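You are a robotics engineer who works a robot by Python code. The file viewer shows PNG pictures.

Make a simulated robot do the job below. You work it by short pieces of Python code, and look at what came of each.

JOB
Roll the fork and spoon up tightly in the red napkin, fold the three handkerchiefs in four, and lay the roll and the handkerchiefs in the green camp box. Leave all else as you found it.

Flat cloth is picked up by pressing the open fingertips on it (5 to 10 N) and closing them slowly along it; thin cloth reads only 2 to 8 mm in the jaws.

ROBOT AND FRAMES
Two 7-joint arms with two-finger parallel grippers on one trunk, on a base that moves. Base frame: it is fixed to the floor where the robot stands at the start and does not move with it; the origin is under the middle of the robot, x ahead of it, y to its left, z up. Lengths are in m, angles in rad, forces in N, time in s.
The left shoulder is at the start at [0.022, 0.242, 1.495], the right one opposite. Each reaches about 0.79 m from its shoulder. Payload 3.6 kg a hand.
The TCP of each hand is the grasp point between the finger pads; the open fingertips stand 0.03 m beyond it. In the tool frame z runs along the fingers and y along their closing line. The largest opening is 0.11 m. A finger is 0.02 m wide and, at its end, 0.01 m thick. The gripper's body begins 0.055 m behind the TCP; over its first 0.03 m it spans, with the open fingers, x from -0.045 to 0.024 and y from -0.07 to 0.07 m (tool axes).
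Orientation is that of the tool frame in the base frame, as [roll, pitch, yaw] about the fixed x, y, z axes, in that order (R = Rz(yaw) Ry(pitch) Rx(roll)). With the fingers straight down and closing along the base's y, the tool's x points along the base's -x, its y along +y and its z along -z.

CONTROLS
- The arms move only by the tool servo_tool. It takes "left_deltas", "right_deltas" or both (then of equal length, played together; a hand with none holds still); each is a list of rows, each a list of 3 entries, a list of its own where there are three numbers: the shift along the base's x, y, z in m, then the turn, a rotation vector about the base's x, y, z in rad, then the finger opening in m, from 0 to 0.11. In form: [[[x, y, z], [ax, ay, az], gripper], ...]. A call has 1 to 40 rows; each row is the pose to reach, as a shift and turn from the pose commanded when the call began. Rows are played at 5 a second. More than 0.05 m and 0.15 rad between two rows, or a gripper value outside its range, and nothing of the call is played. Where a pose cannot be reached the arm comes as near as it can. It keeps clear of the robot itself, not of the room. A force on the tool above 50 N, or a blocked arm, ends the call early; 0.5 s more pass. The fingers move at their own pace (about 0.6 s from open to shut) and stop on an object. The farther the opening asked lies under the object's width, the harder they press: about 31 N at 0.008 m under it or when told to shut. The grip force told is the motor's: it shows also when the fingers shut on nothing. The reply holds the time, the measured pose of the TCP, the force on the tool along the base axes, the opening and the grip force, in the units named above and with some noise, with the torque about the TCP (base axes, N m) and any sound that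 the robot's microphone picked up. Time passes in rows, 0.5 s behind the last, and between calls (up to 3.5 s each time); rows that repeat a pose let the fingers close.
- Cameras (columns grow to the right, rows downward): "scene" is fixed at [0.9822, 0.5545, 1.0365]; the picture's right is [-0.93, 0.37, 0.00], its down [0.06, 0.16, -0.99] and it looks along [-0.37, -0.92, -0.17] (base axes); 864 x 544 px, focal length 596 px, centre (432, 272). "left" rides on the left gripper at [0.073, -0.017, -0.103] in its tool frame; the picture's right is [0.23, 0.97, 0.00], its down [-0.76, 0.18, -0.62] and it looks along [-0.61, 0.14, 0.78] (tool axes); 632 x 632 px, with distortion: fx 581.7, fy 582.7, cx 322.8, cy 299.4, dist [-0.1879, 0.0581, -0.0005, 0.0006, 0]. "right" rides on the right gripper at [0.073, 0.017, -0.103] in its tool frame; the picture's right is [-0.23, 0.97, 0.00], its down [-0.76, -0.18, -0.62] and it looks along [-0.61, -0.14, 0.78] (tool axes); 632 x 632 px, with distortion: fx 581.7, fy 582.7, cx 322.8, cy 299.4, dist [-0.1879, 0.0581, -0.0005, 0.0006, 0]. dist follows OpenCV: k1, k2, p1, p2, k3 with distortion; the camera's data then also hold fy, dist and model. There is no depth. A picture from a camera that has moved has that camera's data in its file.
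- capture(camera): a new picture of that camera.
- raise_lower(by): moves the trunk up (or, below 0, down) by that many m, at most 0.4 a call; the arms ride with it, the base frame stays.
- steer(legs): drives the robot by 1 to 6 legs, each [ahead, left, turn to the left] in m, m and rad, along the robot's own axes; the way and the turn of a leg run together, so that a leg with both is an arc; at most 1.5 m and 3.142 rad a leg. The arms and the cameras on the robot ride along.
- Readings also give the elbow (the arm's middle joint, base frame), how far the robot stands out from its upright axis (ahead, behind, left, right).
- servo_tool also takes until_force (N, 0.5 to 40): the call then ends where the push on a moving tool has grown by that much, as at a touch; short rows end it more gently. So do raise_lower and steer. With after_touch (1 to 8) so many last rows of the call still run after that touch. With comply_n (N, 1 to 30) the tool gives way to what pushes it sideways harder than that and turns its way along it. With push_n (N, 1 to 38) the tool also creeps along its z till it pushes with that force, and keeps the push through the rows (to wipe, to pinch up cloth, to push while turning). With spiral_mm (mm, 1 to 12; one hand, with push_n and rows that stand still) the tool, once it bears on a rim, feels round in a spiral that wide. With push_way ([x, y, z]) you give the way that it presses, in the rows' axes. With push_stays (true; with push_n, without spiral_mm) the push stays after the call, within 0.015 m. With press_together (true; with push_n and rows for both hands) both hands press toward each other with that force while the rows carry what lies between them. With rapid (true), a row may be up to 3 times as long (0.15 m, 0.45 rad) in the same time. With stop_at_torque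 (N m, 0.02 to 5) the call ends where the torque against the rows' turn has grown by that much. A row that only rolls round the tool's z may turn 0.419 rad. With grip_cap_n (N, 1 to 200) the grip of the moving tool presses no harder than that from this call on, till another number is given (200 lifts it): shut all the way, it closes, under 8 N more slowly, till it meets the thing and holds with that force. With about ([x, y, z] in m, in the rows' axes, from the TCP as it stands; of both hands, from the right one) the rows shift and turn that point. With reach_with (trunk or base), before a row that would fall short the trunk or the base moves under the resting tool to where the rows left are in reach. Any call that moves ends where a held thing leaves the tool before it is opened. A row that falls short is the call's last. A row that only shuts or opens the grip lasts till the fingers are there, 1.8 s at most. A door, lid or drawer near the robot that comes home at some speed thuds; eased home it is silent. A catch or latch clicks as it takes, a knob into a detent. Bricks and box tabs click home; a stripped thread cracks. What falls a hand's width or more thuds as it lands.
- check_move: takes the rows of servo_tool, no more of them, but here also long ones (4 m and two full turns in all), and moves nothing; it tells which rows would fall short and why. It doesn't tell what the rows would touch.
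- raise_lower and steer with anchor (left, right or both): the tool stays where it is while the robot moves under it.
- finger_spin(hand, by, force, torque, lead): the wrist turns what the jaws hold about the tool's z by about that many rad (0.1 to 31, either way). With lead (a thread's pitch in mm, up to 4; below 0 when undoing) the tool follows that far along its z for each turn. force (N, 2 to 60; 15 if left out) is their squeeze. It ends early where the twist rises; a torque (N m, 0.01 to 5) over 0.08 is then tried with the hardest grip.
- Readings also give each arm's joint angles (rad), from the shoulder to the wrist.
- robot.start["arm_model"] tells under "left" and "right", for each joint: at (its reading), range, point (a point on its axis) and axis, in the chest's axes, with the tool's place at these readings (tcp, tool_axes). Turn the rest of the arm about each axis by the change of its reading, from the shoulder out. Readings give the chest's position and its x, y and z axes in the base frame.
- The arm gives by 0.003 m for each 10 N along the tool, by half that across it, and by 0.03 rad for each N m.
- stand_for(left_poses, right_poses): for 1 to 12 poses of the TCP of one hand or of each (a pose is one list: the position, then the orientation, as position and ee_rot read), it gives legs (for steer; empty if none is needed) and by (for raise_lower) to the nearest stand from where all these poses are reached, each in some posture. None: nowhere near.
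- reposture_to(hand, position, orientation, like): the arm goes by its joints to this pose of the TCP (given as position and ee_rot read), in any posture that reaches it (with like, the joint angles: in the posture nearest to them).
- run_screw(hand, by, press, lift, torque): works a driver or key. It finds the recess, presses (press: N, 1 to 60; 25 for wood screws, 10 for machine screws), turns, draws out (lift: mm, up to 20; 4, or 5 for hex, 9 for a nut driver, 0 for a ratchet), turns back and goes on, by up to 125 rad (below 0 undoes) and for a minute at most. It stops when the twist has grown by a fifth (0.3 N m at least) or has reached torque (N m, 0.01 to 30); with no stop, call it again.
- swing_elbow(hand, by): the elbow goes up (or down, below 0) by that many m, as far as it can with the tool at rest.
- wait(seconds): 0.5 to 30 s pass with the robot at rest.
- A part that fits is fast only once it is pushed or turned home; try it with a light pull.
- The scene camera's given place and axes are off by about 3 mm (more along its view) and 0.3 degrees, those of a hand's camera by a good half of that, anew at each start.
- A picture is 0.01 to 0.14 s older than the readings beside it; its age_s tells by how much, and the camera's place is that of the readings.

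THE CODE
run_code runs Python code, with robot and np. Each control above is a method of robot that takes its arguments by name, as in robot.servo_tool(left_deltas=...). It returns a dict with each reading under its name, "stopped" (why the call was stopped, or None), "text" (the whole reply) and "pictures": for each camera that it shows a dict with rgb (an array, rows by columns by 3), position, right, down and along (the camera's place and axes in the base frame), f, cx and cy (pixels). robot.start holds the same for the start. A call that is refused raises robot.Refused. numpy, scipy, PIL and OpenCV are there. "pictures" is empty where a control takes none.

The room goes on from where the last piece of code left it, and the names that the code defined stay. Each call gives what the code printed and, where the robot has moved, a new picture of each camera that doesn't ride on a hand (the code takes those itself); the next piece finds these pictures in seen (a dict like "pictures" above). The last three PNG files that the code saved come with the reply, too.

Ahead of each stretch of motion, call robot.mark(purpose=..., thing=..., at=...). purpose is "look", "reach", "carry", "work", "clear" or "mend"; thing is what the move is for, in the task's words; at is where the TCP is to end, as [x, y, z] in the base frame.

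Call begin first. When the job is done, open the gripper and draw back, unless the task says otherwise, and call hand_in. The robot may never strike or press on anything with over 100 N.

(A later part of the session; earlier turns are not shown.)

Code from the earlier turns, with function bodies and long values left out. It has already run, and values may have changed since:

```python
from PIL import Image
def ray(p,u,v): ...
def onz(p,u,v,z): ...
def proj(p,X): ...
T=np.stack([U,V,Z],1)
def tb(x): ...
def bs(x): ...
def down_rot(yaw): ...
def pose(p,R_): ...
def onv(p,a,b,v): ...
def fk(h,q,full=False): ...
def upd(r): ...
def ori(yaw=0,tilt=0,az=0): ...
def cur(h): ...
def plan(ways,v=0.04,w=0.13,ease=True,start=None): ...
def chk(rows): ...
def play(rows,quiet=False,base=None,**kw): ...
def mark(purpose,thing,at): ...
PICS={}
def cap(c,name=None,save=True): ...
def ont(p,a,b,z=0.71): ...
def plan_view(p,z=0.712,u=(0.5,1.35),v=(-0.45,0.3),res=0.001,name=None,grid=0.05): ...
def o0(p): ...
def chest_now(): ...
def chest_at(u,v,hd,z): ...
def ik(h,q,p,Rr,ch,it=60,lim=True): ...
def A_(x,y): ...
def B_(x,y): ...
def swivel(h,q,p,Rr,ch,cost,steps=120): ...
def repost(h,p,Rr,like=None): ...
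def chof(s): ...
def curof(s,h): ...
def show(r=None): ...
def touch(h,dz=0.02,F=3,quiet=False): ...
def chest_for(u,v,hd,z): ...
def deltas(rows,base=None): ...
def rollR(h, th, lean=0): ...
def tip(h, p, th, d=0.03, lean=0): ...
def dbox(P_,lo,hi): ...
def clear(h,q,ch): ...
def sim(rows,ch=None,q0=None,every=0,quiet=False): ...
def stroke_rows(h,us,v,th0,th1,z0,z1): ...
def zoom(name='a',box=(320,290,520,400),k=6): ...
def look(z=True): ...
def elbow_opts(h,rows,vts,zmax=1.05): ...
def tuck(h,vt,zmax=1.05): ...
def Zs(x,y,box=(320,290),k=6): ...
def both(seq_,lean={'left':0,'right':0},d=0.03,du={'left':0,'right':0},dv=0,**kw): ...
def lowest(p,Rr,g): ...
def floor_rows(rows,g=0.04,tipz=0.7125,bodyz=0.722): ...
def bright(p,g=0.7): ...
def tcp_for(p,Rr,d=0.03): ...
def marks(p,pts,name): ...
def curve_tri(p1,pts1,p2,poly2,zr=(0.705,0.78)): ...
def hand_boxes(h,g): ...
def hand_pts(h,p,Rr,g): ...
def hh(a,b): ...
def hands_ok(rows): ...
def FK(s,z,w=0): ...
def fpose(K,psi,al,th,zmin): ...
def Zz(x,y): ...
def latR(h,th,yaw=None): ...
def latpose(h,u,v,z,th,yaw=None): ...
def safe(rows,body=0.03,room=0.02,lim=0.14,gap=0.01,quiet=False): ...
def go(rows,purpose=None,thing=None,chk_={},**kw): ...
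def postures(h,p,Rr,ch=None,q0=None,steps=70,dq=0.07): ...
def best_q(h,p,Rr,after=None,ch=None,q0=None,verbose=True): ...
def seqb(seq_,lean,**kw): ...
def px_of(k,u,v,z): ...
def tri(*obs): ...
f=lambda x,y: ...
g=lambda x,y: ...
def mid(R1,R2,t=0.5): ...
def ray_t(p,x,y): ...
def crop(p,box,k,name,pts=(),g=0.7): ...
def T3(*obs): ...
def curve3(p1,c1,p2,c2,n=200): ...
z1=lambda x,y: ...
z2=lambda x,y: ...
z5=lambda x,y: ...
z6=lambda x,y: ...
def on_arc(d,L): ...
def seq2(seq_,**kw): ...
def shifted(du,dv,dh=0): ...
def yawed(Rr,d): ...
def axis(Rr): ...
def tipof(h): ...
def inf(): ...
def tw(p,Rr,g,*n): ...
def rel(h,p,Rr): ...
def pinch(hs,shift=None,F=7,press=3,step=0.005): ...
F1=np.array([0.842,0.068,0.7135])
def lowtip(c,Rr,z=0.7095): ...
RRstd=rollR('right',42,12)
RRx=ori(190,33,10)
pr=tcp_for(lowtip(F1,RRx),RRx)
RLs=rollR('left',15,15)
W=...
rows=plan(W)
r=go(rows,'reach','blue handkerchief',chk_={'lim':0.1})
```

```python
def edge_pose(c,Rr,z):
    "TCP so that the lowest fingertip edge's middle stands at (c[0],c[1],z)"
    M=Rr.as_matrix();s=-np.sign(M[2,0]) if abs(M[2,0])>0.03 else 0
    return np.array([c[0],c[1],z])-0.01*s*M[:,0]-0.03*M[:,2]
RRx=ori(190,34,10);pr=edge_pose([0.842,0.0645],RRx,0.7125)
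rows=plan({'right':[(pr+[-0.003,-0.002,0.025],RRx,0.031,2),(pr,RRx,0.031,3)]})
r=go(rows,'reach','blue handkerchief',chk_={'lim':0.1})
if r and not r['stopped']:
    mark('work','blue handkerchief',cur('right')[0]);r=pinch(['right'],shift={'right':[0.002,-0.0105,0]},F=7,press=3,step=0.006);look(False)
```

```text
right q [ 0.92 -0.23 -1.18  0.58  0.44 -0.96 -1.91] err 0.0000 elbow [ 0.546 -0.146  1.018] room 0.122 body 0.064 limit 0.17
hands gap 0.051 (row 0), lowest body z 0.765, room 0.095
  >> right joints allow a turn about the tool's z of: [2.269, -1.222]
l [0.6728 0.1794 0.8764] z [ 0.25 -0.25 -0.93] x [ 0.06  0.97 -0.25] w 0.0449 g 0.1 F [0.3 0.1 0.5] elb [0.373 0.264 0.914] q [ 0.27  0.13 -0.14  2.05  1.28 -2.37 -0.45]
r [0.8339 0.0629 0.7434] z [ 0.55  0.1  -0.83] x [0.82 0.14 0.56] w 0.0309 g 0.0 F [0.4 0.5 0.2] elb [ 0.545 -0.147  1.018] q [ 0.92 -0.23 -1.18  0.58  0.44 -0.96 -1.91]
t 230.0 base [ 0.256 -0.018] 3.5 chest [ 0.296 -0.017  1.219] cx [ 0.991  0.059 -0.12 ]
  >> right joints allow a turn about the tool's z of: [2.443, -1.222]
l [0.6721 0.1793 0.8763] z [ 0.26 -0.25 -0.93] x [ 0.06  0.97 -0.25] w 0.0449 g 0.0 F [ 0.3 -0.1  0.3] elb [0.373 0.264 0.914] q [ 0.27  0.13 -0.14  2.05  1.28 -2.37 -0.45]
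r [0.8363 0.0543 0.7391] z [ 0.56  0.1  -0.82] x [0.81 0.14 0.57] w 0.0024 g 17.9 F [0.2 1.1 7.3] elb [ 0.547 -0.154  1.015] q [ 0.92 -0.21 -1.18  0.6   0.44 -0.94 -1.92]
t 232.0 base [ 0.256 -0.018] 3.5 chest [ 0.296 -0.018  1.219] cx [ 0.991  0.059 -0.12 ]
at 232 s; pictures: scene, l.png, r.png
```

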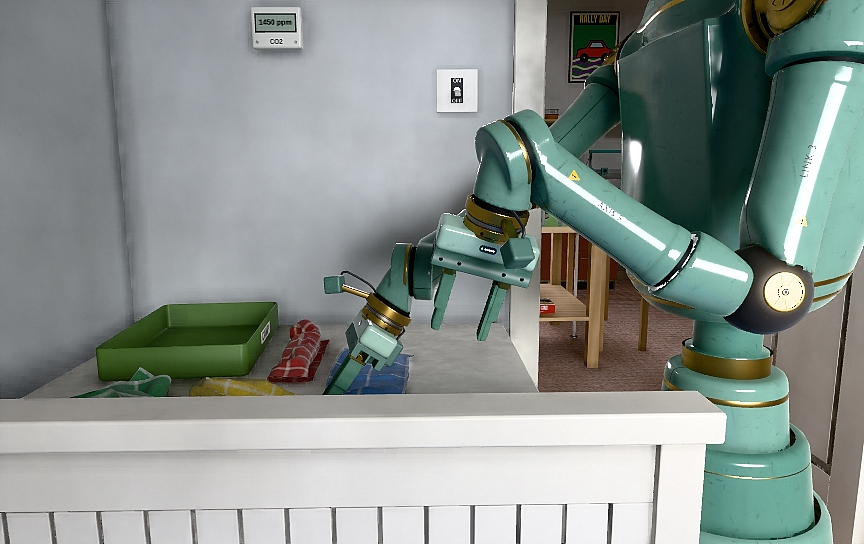

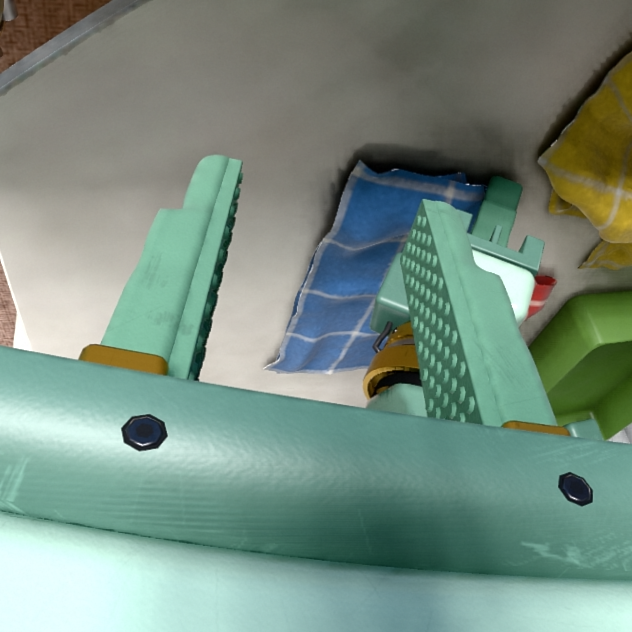

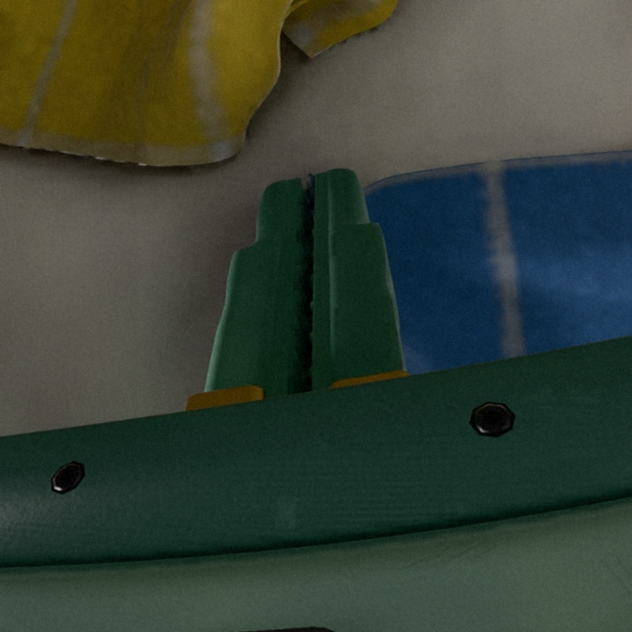

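```python
R5=ori(118,34,5);RLs=rollR('left',8,42)
rows=plan({'right':[tw([0.83,0.045,0.76],ori(175,34,8),0,3),tw([0.795,0.02,0.82],ori(140,34,5),0),tw([0.785,0.0,0.86],R5,0)],
           'left':[tw([0.70,0.17,0.85],rollR('left',13,22),0.045),tw([0.73,0.16,0.84],rollR('left',10,33),0.045),tw([0.75,0.145,0.825],RLs,0.045)]})
r=go(rows,'work','blue handkerchief',chk_={'lim':0.1})
if r: look(False); zoom('a',(320,260,480,400),6)
```

```text
right q [ 0.49 -0.14 -0.62  1.66  0.37 -1.87 -0.8 ] err 0.0000 elbow [ 0.46 -0.19  0.94] room 0.116 body 0.050 limit 0.26
left q [ 0.51  0.06  0.06  1.45  1.56 -2.18 -0.82] err 0.0000 elbow [0.444 0.254 0.939] room 0.059 body 0.093 limit 0.46
hands gap 0.052 (row 2), lowest body z 0.776, room 0.048
  >> left joints allow a turn about the tool's z of: [2.094, -3.84]
  >> right joints allow a turn about the tool's z of: [0.175, -3.491]
l [0.7474 0.1645 0.8475] z [ 0.1  -0.67 -0.73] x [ 0.09  0.74 -0.67] w 0.0449 g 0.0 F [-0.1  0.1  0.3] elb [0.445 0.256 0.941] q [ 0.51  0.07  0.05  1.44  1.57 -2.17 -0.81]
r [ 0.7679 -0.0041  0.8818] z [ 0.55  0.06 -0.83] x [ 0.4  -0.89  0.21] w 0.0022 g 16.9 F [ 0.2  0.4 -0.4] elb [ 0.456 -0.19   0.939] q [ 0.48 -0.14 -0.6   1.66  0.37 -1.86 -0.82]
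t 234.7 base [ 0.256 -0.018] 3.5 chest [ 0.296 -0.018  1.219] cx [ 0.991  0.059 -0.12 ]
at 235 s; pictures: scene, l.png, r.png, a.png
```

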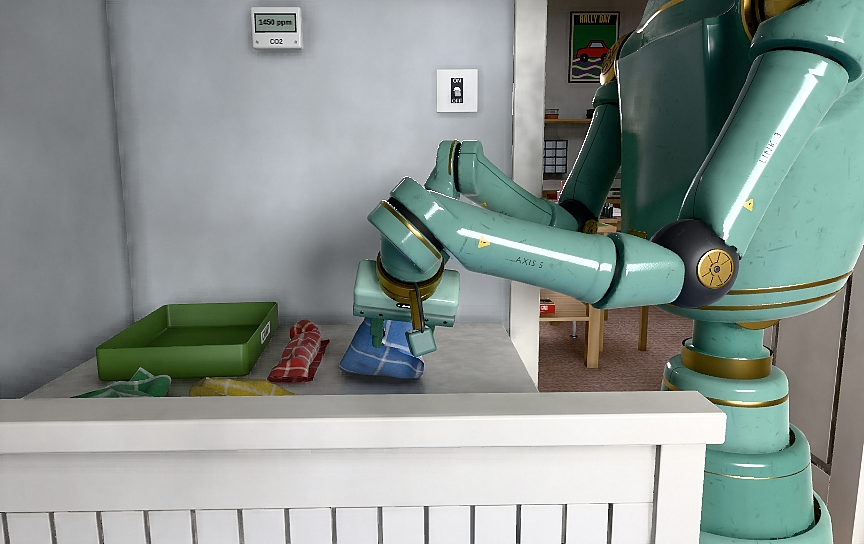

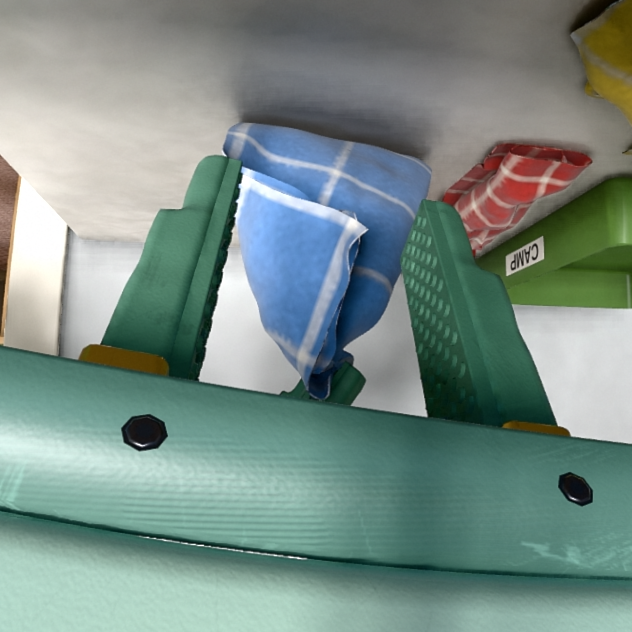

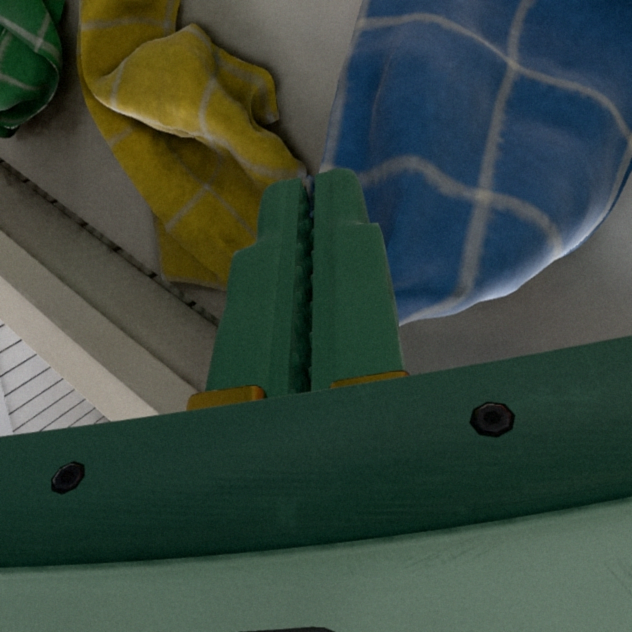

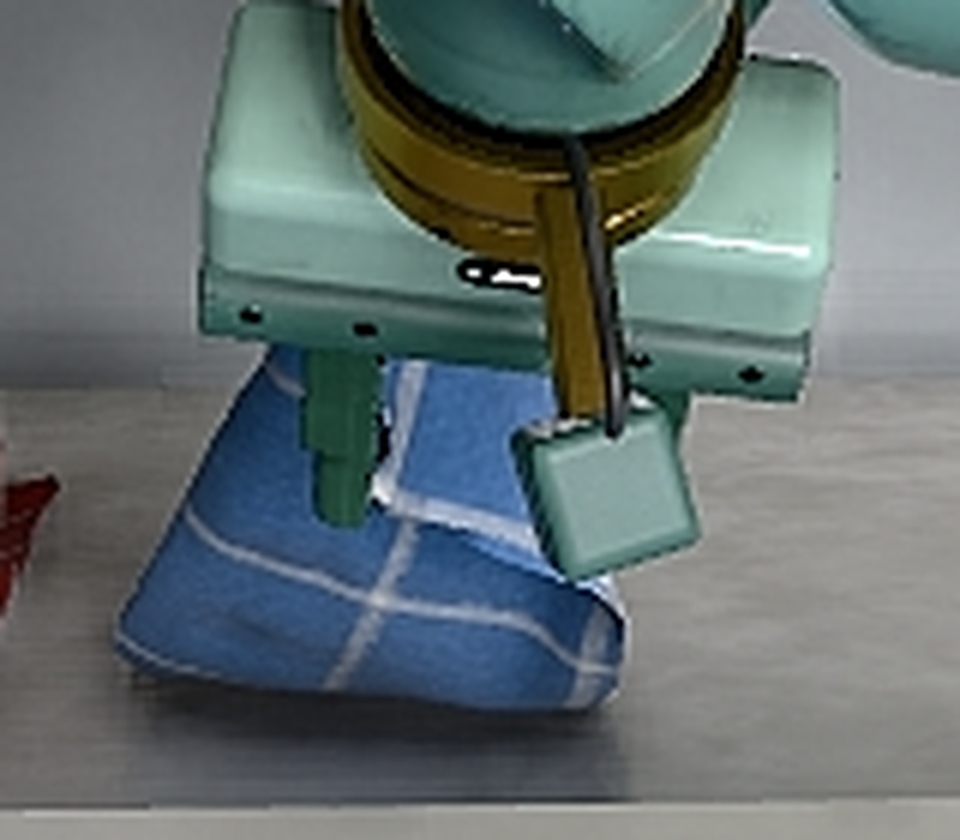

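```python
PICS['c1']=PICS['l'];PICS['c1s']=PICS['sz'];print(tb(PICS['l']['position']).round(3))
crop('l',(210,110,440,410),4,'o1');crop('sz',(365,312,430,372),14,'o2')
for v_ in (0.04,0.02,0,-0.02,-0.04): print(v_,onv(PICS['l'],368,230,v_),onv(PICS['sz'],382,342.5,v_))
```

```text
[0.727 0.288 0.872]
0.04 [0.789 0.04  0.801] [0.778 0.04  0.794]
0.02 [0.793 0.02  0.795] [0.78  0.02  0.788]
0 [0.798 0.    0.79 ] [0.781 0.    0.782]
-0.02 [ 0.803 -0.02   0.784] [ 0.782 -0.02   0.776]
-0.04 [ 0.808 -0.04   0.778] [ 0.784 -0.04   0.77 ]
at 235 s; pictures: o1.png, o2.png
```

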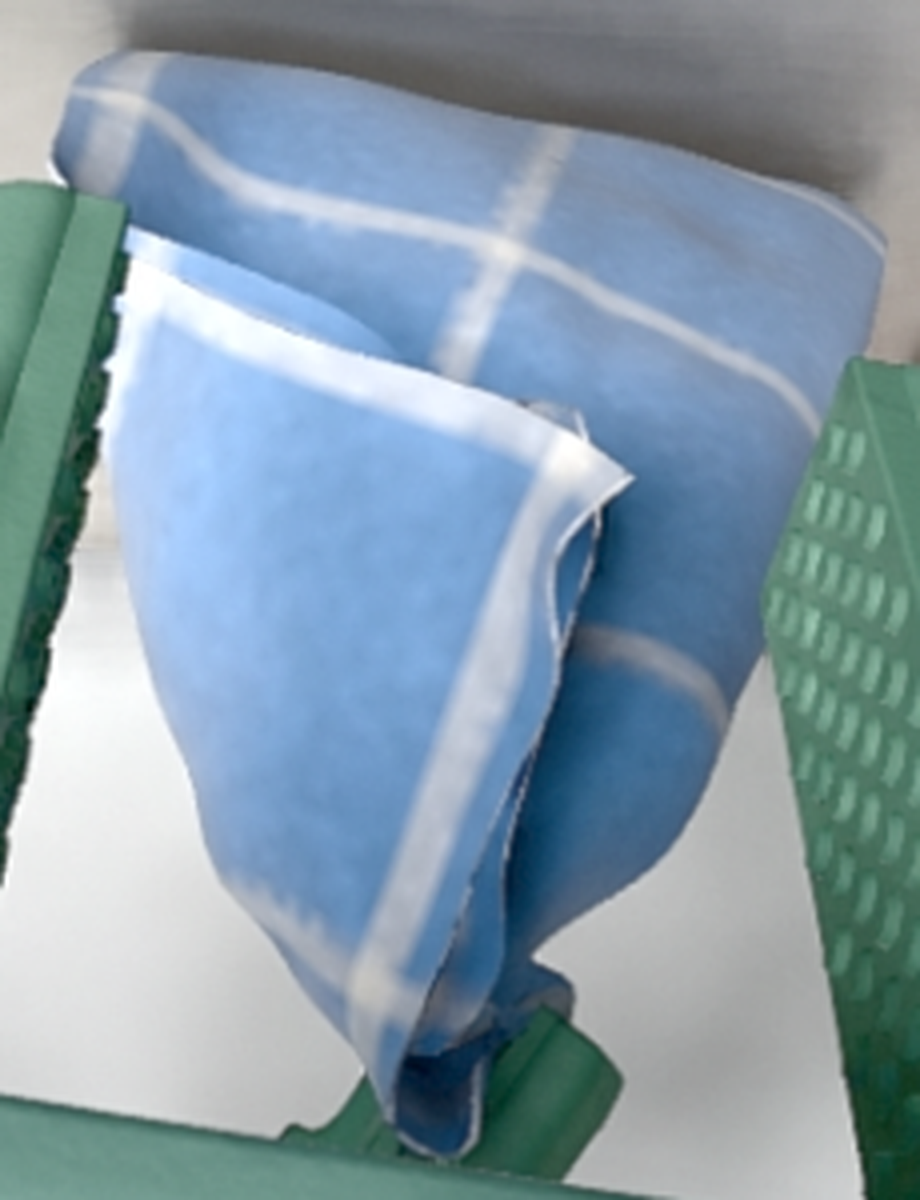

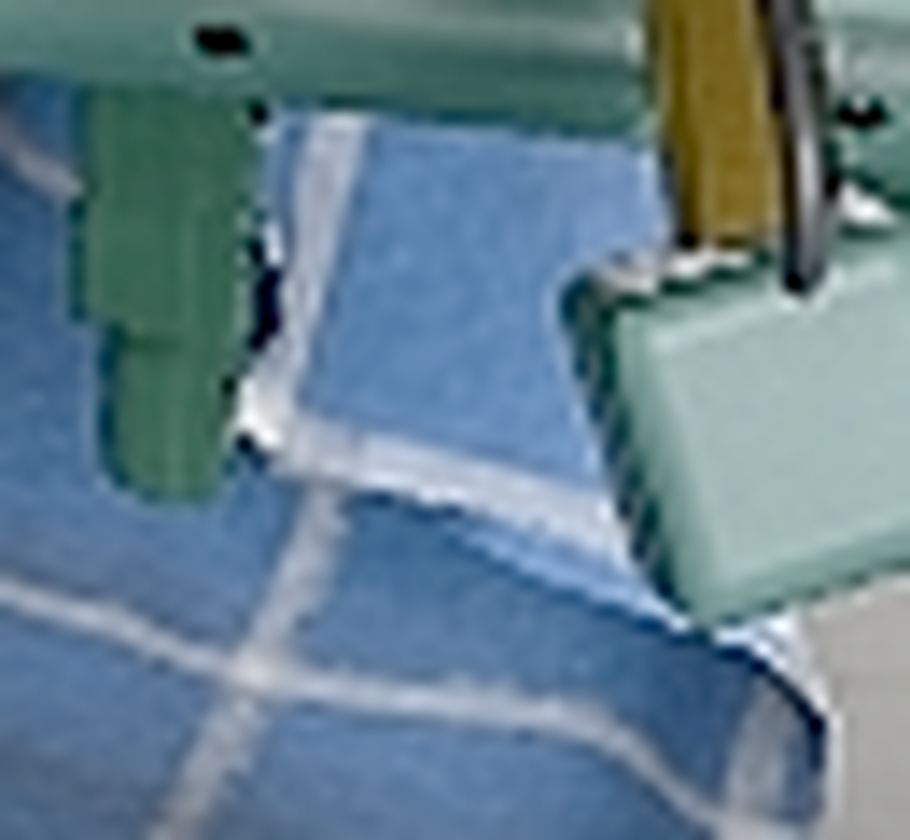

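```python
from scipy.optimize import least_squares
def rayT(p,x,y):
    p=PICS[p] if isinstance(p,str) else p;o,d=ray(p,x,y);return tb(o),np.array(d)@T
R_=[rayT('c1',*a) for a in [(350,223.7),(303,358),(247.5,183.7)]];tr=tipof('right')
def res(t):
    Q=[o+d*s for (o,d),s in zip(R_,t)];n=np.linalg.norm
    return [n(Q[0]-Q[1])-0.060,n(Q[0]-Q[2])-0.058,0.5*(n(Q[1]-Q[2])-0.078),0.5*(n(Q[1]-tr)-0.045)]
for t0 in ([0.21,0.25,0.25],[0.25,0.25,0.25],[0.28,0.26,0.25],[0.24,0.26,0.21]):
    s=least_squares(res,t0);print([(o+d*x).round(3) for (o,d),x in zip(R_,s.x)],np.round(s.fun,4))
for v_ in (0.09,0.07,0.05,0.03): print(v_,onv(PICS['c1'],350,223.7,v_),onv(PICS['c1s'],365+300/14-.46,312+445/14-.46,v_))
```

```text
[array([0.774, 0.068, 0.807]), array([0.76 , 0.039, 0.859]), array([0.733, 0.036, 0.782])] [ 0.0016 -0.0005  0.0021  0.0013]
[array([0.774, 0.068, 0.807]), array([0.76 , 0.039, 0.859]), array([0.733, 0.036, 0.782])] [ 0.0016 -0.0005  0.0021  0.0013]
[array([0.778, 0.049, 0.801]), array([0.76 , 0.038, 0.859]), array([0.732, 0.084, 0.799])] [ 0.0016 -0.0003  0.0014  0.0012]
[array([0.778, 0.049, 0.801]), array([0.76 , 0.038, 0.859]), array([0.732, 0.084, 0.799])] [ 0.0016 -0.0003  0.0014  0.0012]
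0.09 [0.769 0.09  0.814] [0.77  0.09  0.807]
0.07 [0.774 0.07  0.808] [0.771 0.07  0.801]
0.05 [0.778 0.05  0.802] [0.772 0.05  0.796]
0.03 [0.782 0.03  0.796] [0.773 0.03  0.79 ]
at 235 s; pictures: none, as the robot has not moved
```

```python
RLg=yawed(rollR('left',0,50),-10);zg=axis(RLg);tg=np.array([0.765,0.056,0.810])
rows=plan({'left':[tw(tg-0.045*zg+[0.004,0,0],RLg,0.045,4)]})
r=go(rows,'reach','blue handkerchief')
if r: cap('left','l');PICS['c2']=PICS['l'];crop('l',(150,0,470,380),3,'o1',[[0.780,0.075,0.811],[0.774,0.068,0.807],tg])
```

```text
left q [ 0.78  0.01 -0.01  0.98  1.69 -2.25 -0.85] err 0.0000 elbow [0.515 0.239 0.988] room 0.089 body 0.104 limit 0.41
hands gap 0.070 (row 3), lowest body z 0.838, room 0.045
  >> left joints allow a turn about the tool's z of: [2.094, -3.84]
l [0.7789 0.1123 0.8583] z [-0.14 -0.75 -0.65] x [ 0.12  0.63 -0.76] w 0.0449 g 0.1 F [-0.1  0.1  1.1] elb [0.516 0.238 0.989] q [ 0.78  0.   -0.    0.98  1.68 -2.26 -0.86]
r [ 0.7676 -0.0037  0.8821] z [ 0.55  0.05 -0.83] x [ 0.41 -0.89  0.21] w 0.0022 g 17.0 F [ 0.3  0.6 -0.1] elb [ 0.456 -0.19   0.939] q [ 0.48 -0.14 -0.6   1.66  0.37 -1.86 -0.82]
t 236.3 base [ 0.256 -0.018] 3.5 chest [ 0.296 -0.018  1.22 ] cx [ 0.991  0.059 -0.12 ]
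at 236 s; pictures: scene, l.png, o1.png
```

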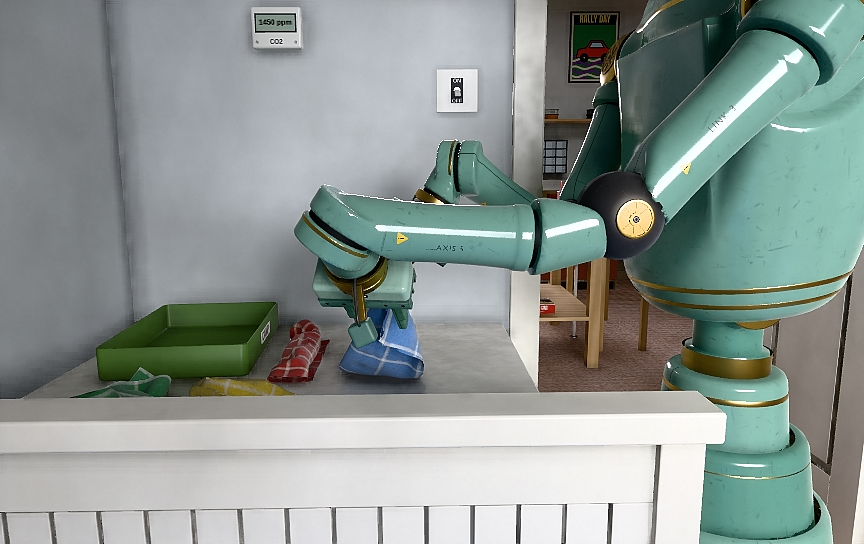

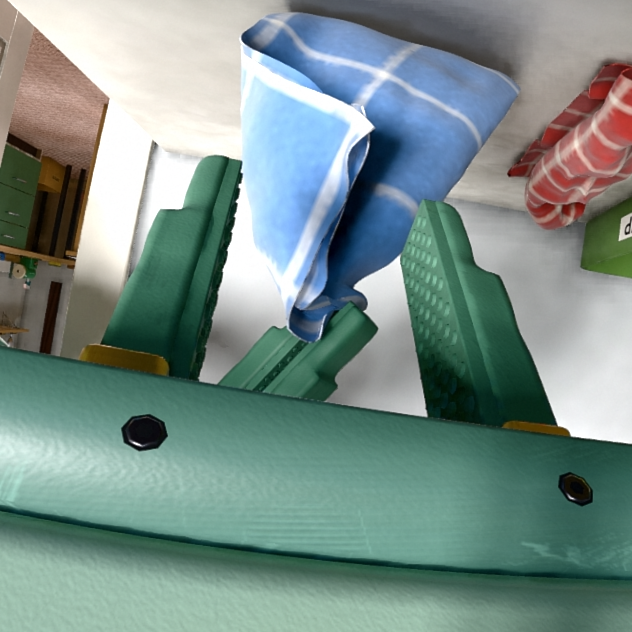

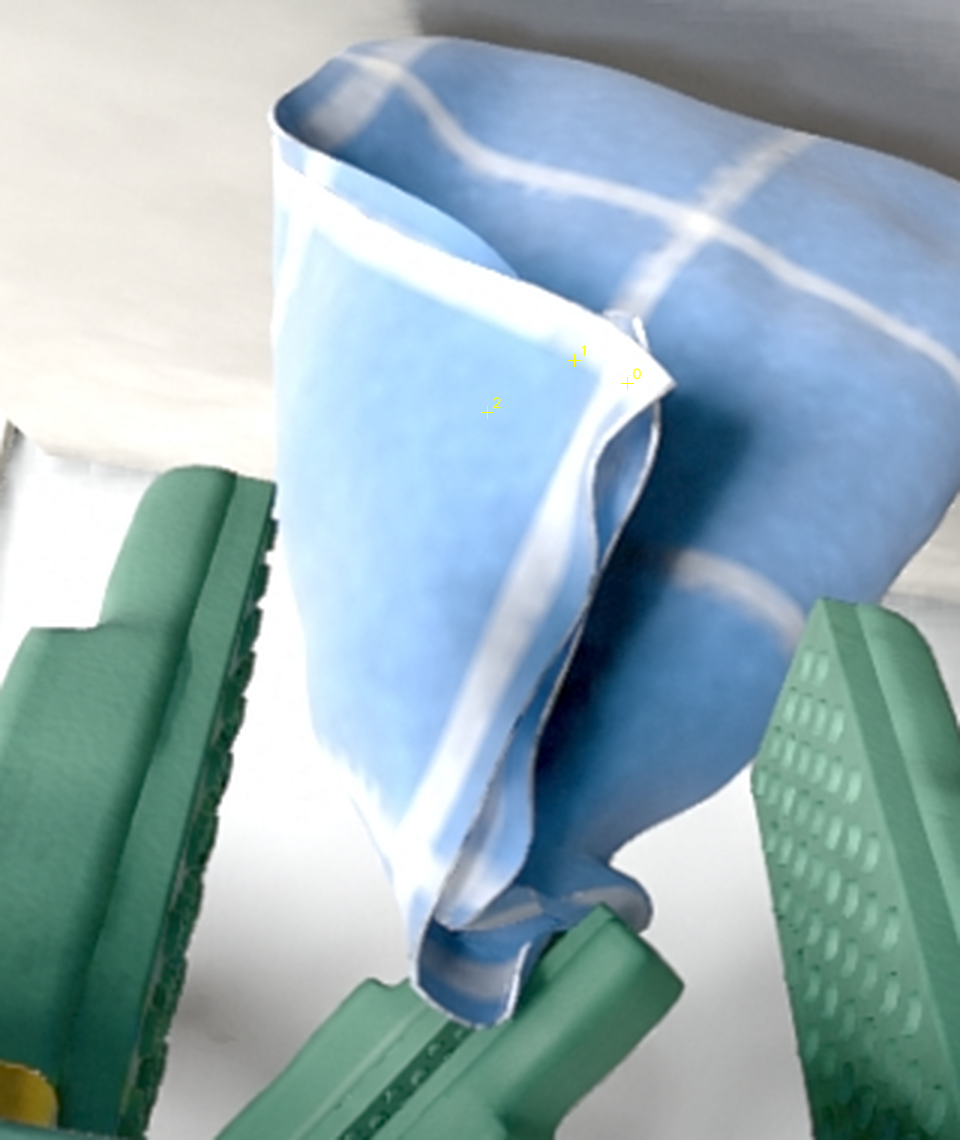

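```python
za=lambda x,y:(210+x/4-.37,110+y/4-.37); zb=lambda x,y:(150+x/3-.33,y/3-.33)
for n,a,b in [('A',(635,478),(676,383)),('D',(580,408),(640,316)),('Q1',(372,992),(415,850)),('Q2',(150,295),(305,210)),('body cross',(510,250),(700,222))]:
    print(n,T3(('c1',*za(*a)),('c2',*zb(*b))))
```

```text
A (array([0.7866, 0.042 , 0.7996]), [0.002, 0.002])
D (array([0.7804, 0.044 , 0.7927]), [0.0015, 0.0015])
Q1 (array([0.7626, 0.021 , 0.8571]), [0.0011, 0.0011])
Q2 (array([0.7326, 0.0185, 0.7743]), [0.0011, 0.0011])
body cross (array([ 0.7857, -0.0311,  0.7452]), [0.0017, 0.0017])
at 236 s; pictures: none, as the robot has not moved
```

```python
tr=tipof('right');R6=yawed(cur('right')[1],42)
rows=plan({'right':[tw(tr+[0.005,0,0.0],R6,0,6)]})
r=go(rows,'work','blue handkerchief')
if r: cap('left','l');PICS['c3']=PICS['l'];crop('l',(150,0,470,380),3,'o1');zoom('a',(320,280,460,400),6);PICS['c3s']=PICS['sz']
```

```text
right q [ 0.6   0.13 -0.62  1.66  0.95 -1.66 -1.54] err 0.0000 elbow [ 0.497 -0.271  0.953] room 0.061 body 0.060 limit 0.32
hands gap 0.069 (row 1), lowest body z 0.885, room 0.226
  >> right joints allow a turn about the tool's z of: [1.396, -1.745]
l [0.7791 0.1126 0.858 ] z [-0.13 -0.75 -0.65] x [ 0.12  0.64 -0.76] w 0.0449 g 0.1 F [0.1 0.3 0.5] elb [0.515 0.238 0.989] q [ 0.78  0.   -0.    0.99  1.68 -2.26 -0.86]
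r [ 0.7778 -0.0142  0.882 ] z [ 0.37  0.41 -0.83] x [ 0.9  -0.39  0.21] w 0.0024 g 17.3 F [-0.   0.4 -0.1] elb [ 0.498 -0.271  0.953] q [ 0.61  0.13 -0.62  1.66  0.95 -1.66 -1.53]
t 237.8 base [ 0.256 -0.018] 3.5 chest [ 0.296 -0.018  1.22 ] cx [ 0.991  0.059 -0.12 ]
at 238 s; pictures: scene, l.png, o1.png, a.png
```

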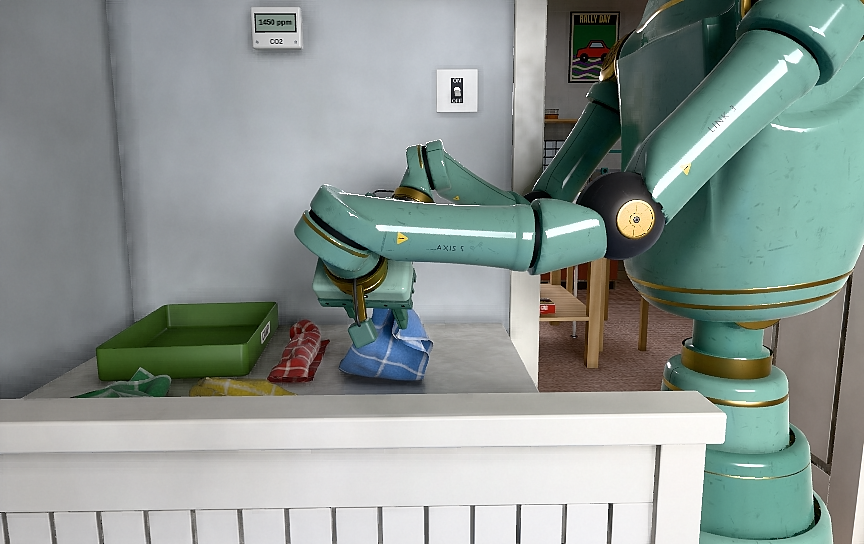

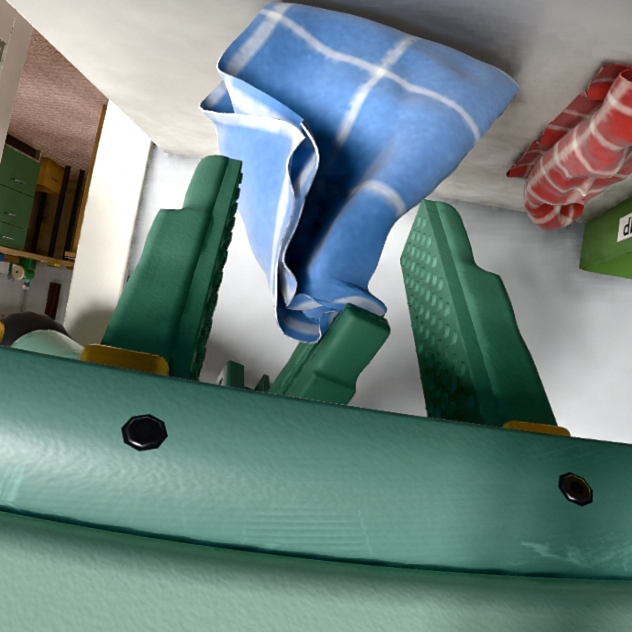

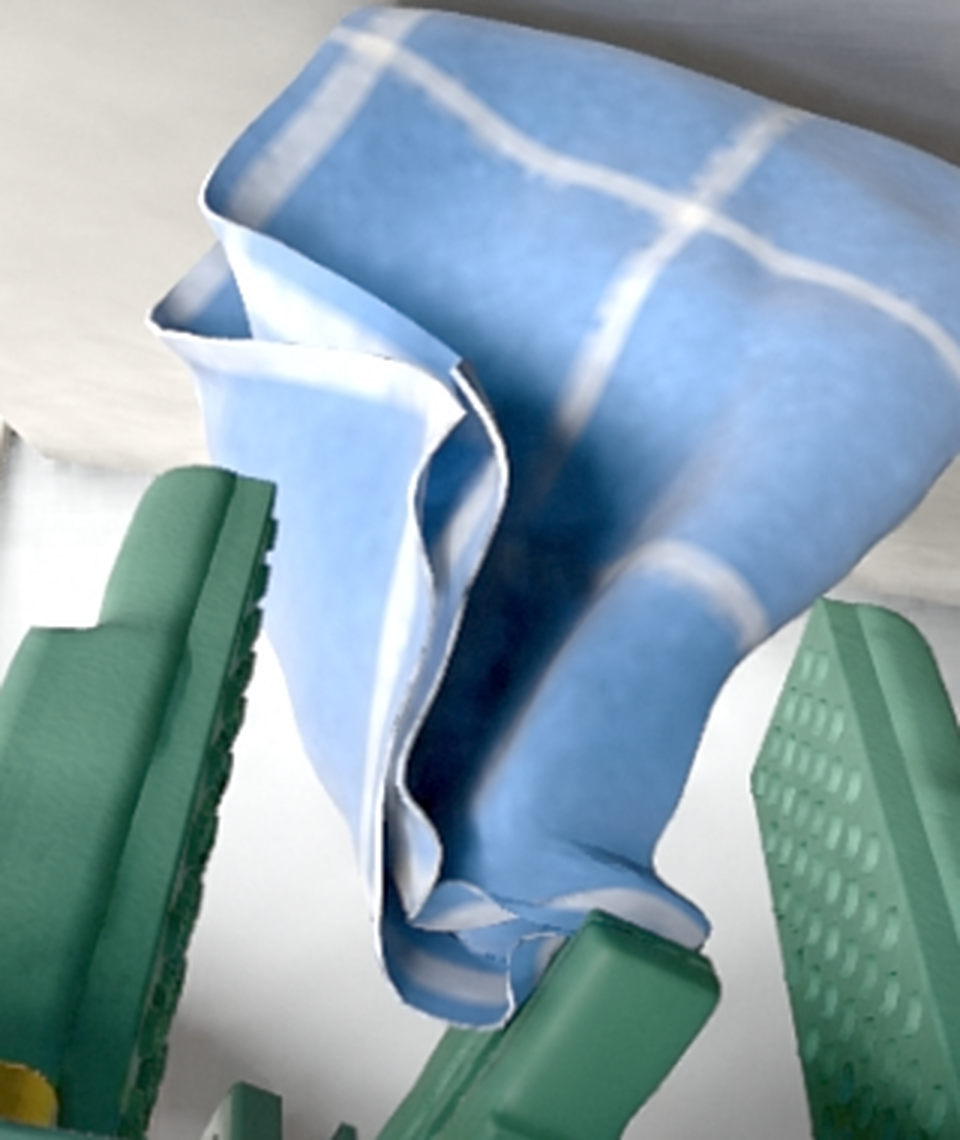

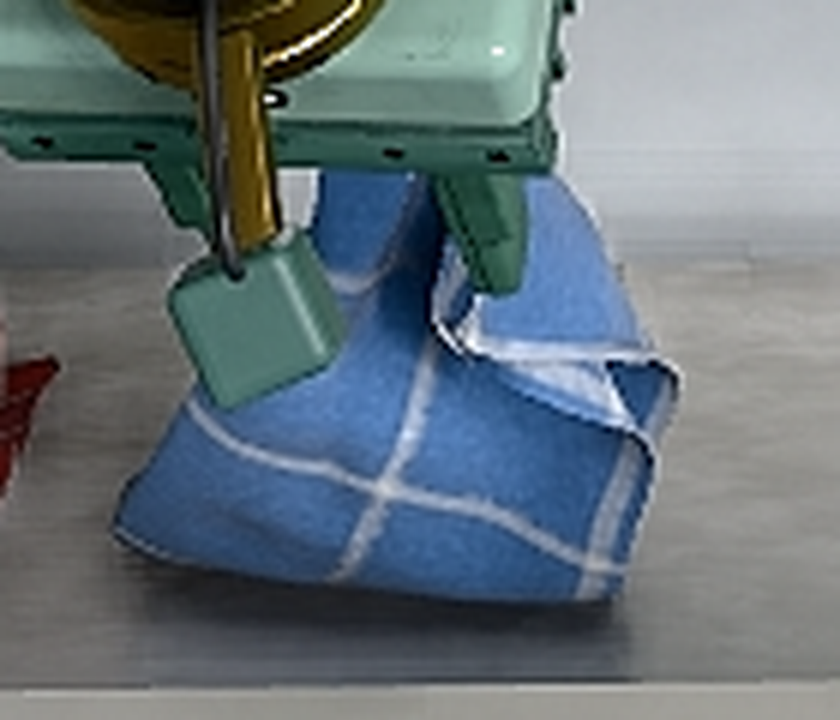

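```python
for v_ in (0.075,0.065,0.055,0.045): print(v_,onv(PICS['c3'],*zb(465,412),v_),onv(PICS['c3'],*zb(458,365),v_),onv(PICS['c3s'],320+465/6-.42,280+345/6-.42,v_),' before:',onv(PICS['c2'],*zb(676,383),v_),onv(PICS['c1s'],382,342.5,v_))
A0=np.array([0.7866,0.042,0.7996]);print(np.linalg.norm(A0-tr),[round(float(np.linalg.norm(onv(PICS['c3'],*zb(465,412),v_)-tipof('right'))),4) for v_ in (0.075,0.065,0.055,0.045)])
```

```text
0.075 [0.765 0.075 0.816] [0.763 0.075 0.811] [0.756 0.075 0.812]  before: [0.785 0.075 0.81 ] [0.776 0.075 0.804]
0.065 [0.764 0.065 0.813] [0.762 0.065 0.808] [0.756 0.065 0.809]  before: [0.785 0.065 0.807] [0.777 0.065 0.801]
0.055 [0.763 0.055 0.81 ] [0.761 0.055 0.804] [0.756 0.055 0.806]  before: [0.785 0.055 0.803] [0.777 0.055 0.798]
0.045 [0.761 0.045 0.806] [0.76  0.045 0.801] [0.757 0.045 0.803]  before: [0.785 0.045 0.799] [0.778 0.045 0.795]
0.07249574137241926 [0.0904, 0.0839, 0.0783, 0.0748]
at 238 s; pictures: none, as the robot has not moved
```

```python
tg=np.array([0.753,0.032,0.800])
rows=plan({'left':[tw(tg-0.035*zg+[0.003,0,0],RLg,0.042,2),tw(tg,RLg,0.04,4)]})
r=go(rows,'reach','blue handkerchief')
if r: cap('left','l');PICS['c4']=PICS['l'];crop('l',(150,0,470,380),3,'o1',[[0.763,0.054,0.809],[0.761,0.052,0.803]])
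```

```text
left q [ 0.69 -0.09 -0.04  1.    1.51 -2.08 -0.96] err 0.0002 elbow [0.494 0.206 0.971] room 0.107 body 0.087 limit 0.31
hands gap 0.045 (row 3), lowest body z 0.799, room 0.028
  >> left joints allow a turn about the tool's z of: [1.92, -4.014]
l [0.7567 0.0545 0.8195] z [-0.13 -0.76 -0.64] x [ 0.11  0.63 -0.77] w 0.0418 g 0.0 F [0.2 0.2 0.7] elb [0.493 0.207 0.97 ] q [ 0.68 -0.09 -0.04  1.    1.52 -2.07 -0.96]
r [ 0.7777 -0.0141  0.882 ] z [ 0.37  0.41 -0.83] x [ 0.9  -0.39  0.21] w 0.0024 g 17.1 F [-0.1  0.5 -0.1] elb [ 0.498 -0.271  0.953] q [ 0.6   0.13 -0.62  1.66  0.95 -1.66 -1.53]
t 239.9 base [ 0.256 -0.018] 3.5 chest [ 0.296 -0.018  1.22 ] cx [ 0.991  0.059 -0.12 ]
at 240 s; pictures: scene, l.png, o1.png
```

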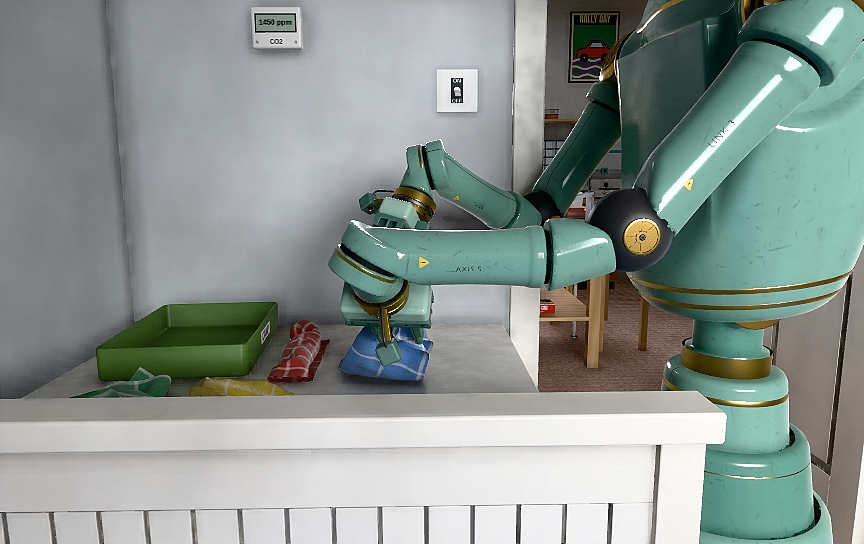

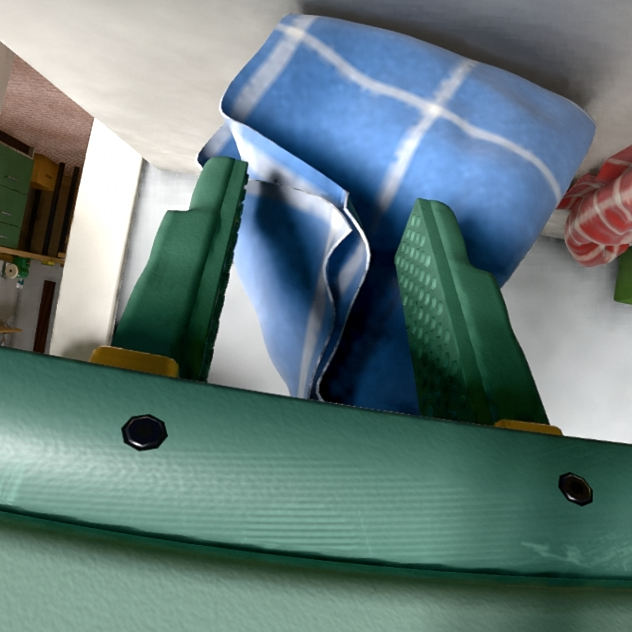

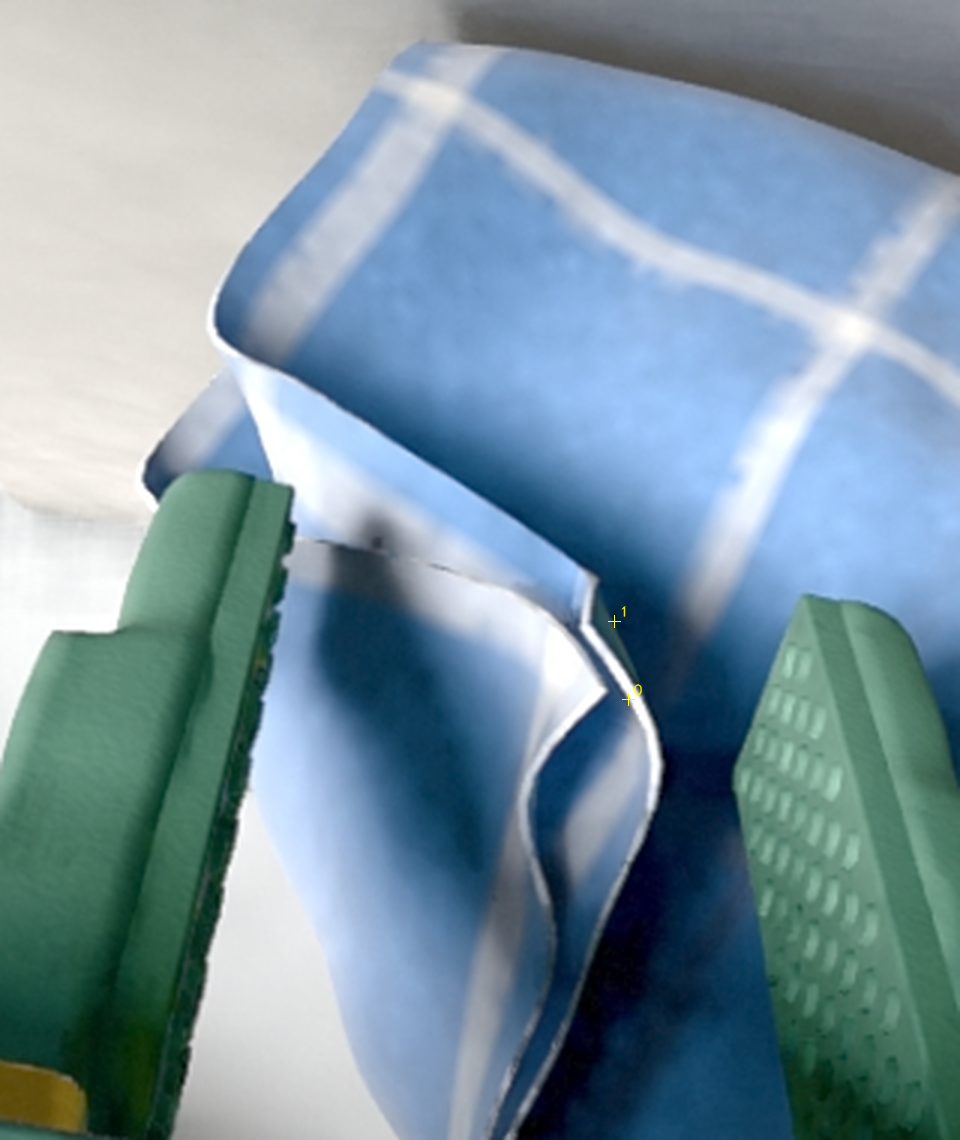

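```python
a=T3(('c3',*zb(465,412)),('c4',*zb(606,691)));d=T3(('c3',*zb(461,360)),('c4',*zb(597,578)));print(a,d)
M=RLg.as_matrix();print(((a[0]-tg)@M).round(4),((d[0]-tg)@M).round(4))
p1=tcp_for(tg+[0,-0.003,-0.001],RLg);p0=cur('left')[0]
rows={'left':[(p0+(p1-p0)*0.5,RLg,0.03),(p1,RLg,0.016),(p1+[0,-0.0005,0],RLg,0.0)]}
r=play(rows);cap('left','l');crop('l',(150,0,470,380),3,'o1');
```

```text
(array([0.7617, 0.0496, 0.8077]), [0.0008, 0.0008]) (array([0.76  , 0.0528, 0.8014]), [0.002, 0.002])
[ 0.0062  0.0055 -0.0194] [ 0.0129  0.0033 -0.0175]
  >> left joints allow a turn about the tool's z of: [1.92, -4.014]
l [0.757  0.0513 0.8177] z [-0.13 -0.75 -0.64] x [ 0.11  0.63 -0.76] w 0.0022 g 31.2 F [0.  0.2 0.4] elb [0.493 0.206 0.971] q [ 0.68 -0.09 -0.05  1.    1.51 -2.06 -0.97]
r [ 0.7777 -0.0141  0.882 ] z [ 0.37  0.41 -0.83] x [ 0.9  -0.39  0.21] w 0.0024 g 16.8 F [-0.3  0.4 -0.2] elb [ 0.498 -0.271  0.953] q [ 0.6   0.13 -0.62  1.66  0.95 -1.66 -1.53]
t 241.3 base [ 0.256 -0.018] 3.5 chest [ 0.296 -0.018  1.22 ] cx [ 0.991  0.059 -0.12 ]
at 241 s; pictures: scene, l.png, o1.png
```

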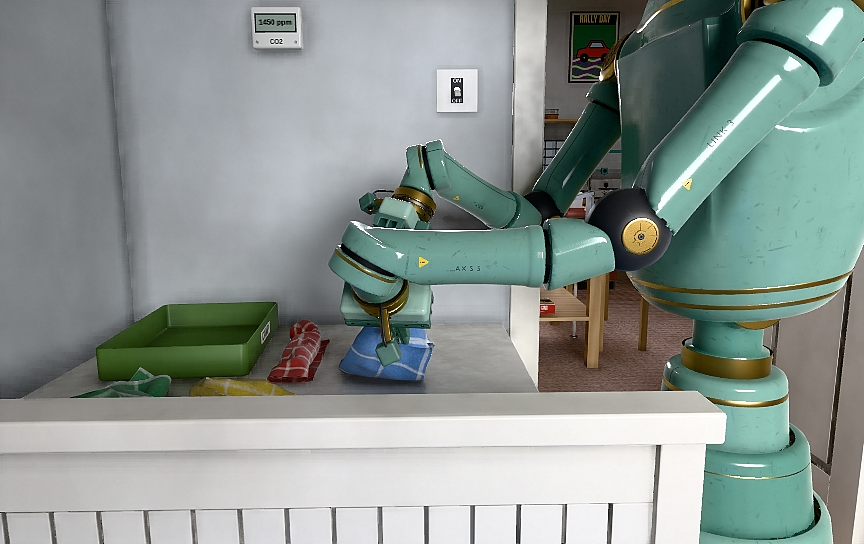

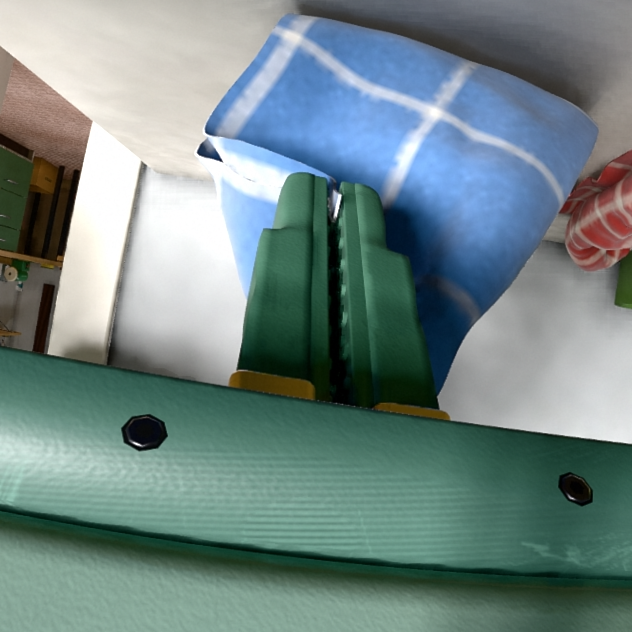

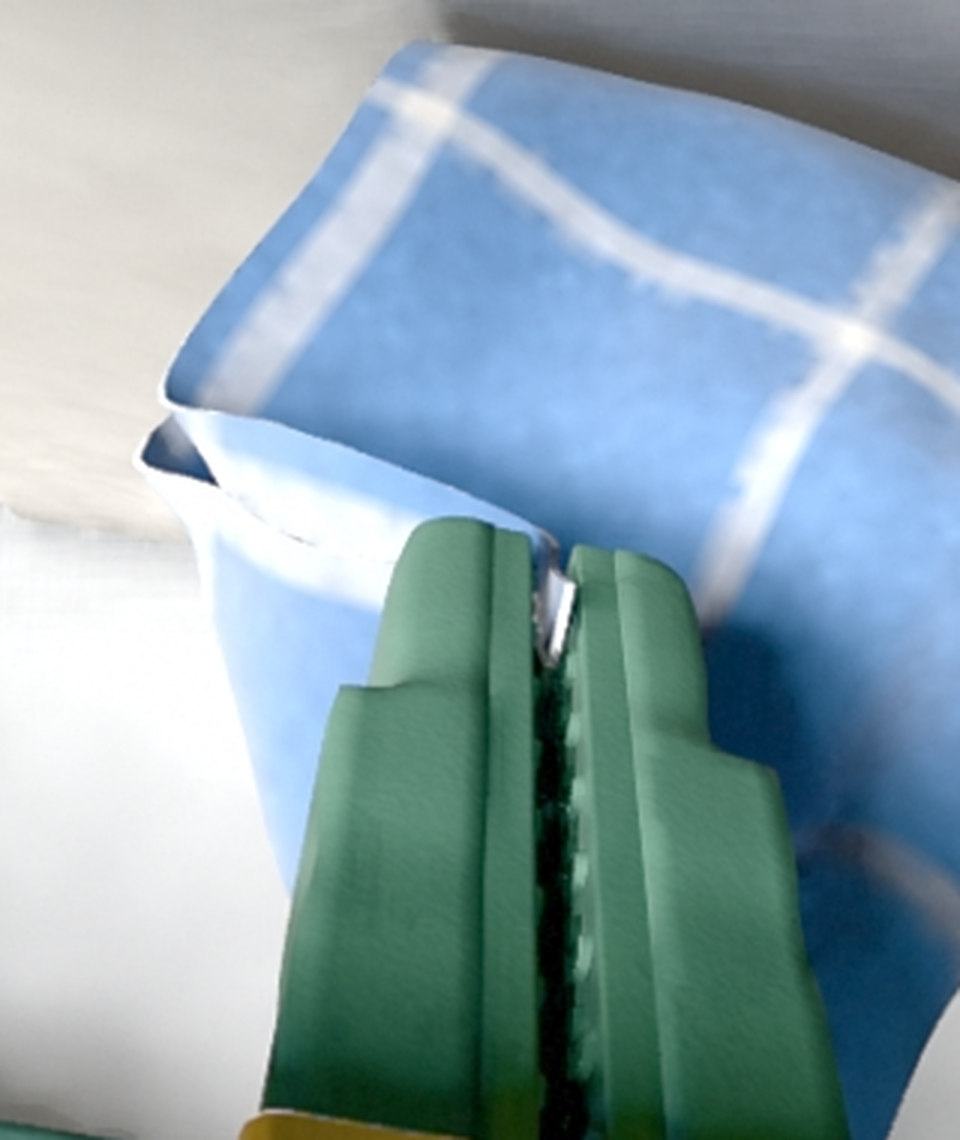

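```python
RLh=rollR('left',40,20);RRh=rollR('right',42,10)
W={'left':[tw([0.765,0.025,0.86],mid(RLg,RLh,0.45),0,4),tw([0.78,0.005,0.93],mid(RLg,RLh,0.85),0),tw([0.79,-0.003,0.975],RLh,0)],
   'right':[tw([0.785,-0.045,0.895],mid(cur('right')[1],RRh,0.5),0),tw([0.79,-0.085,0.94],mid(cur('right')[1],RRh,0.9),0),tw([0.79,-0.10,0.975],RRh,0)]}
rows=plan(W)
def spacing(rows): return [round(float(np.linalg.norm(a[0]+0.03*axis(a[1])-b[0]-0.03*axis(b[1]))),3) for a,b in zip(rows['left'],rows['right'])]
print(spacing(rows))
r=go(rows,'work','blue handkerchief')
if r: look(False); zoom('a',(290,180,470,390),5)
```

```text
[0.074, 0.074, 0.075, 0.077, 0.081, 0.084, 0.086, 0.088, 0.091, 0.094, 0.097]
left q [ 0.53 -0.21 -0.41  1.9   0.7  -1.95 -0.65] err 0.0000 elbow [0.449 0.156 0.95 ] room 0.083 body 0.044 limit 0.19
right q [ 0.44 -0.12 -0.27  2.11  0.63 -2.1  -0.62] err 0.0000 elbow [ 0.45  -0.205  0.933] room 0.058 body 0.055 limit 0.28
hands gap 0.050 (row 0), lowest body z 0.813, room 0.040
  >> left joints allow a turn about the tool's z of: [4.189, 0.0]
  >> right joints allow a turn about the tool's z of: [0.0, -3.316]
l [0.7719 0.0071 0.9975] z [ 0.6  -0.34 -0.72] x [ 0.22  0.94 -0.26] w 0.0022 g 31.1 F [ 0.4 -0.   0. ] elb [0.455 0.167 0.951] q [ 0.55 -0.18 -0.44  1.9   0.74 -1.96 -0.6 ]
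r [ 0.77   -0.1061  0.9972] z [ 0.66  0.18 -0.73] x [ 0.12 -0.98 -0.13] w 0.002 g 16.5 F [ 0.2  1.4 -0.4] elb [ 0.449 -0.206  0.932] q [ 0.43 -0.12 -0.27  2.12  0.63 -2.1  -0.63]
t 243.9 base [ 0.256 -0.018] 3.5 chest [ 0.296 -0.018  1.219] cx [ 0.991  0.059 -0.12 ]
at 245 s; pictures: scene, l.png, r.png, a.png
```

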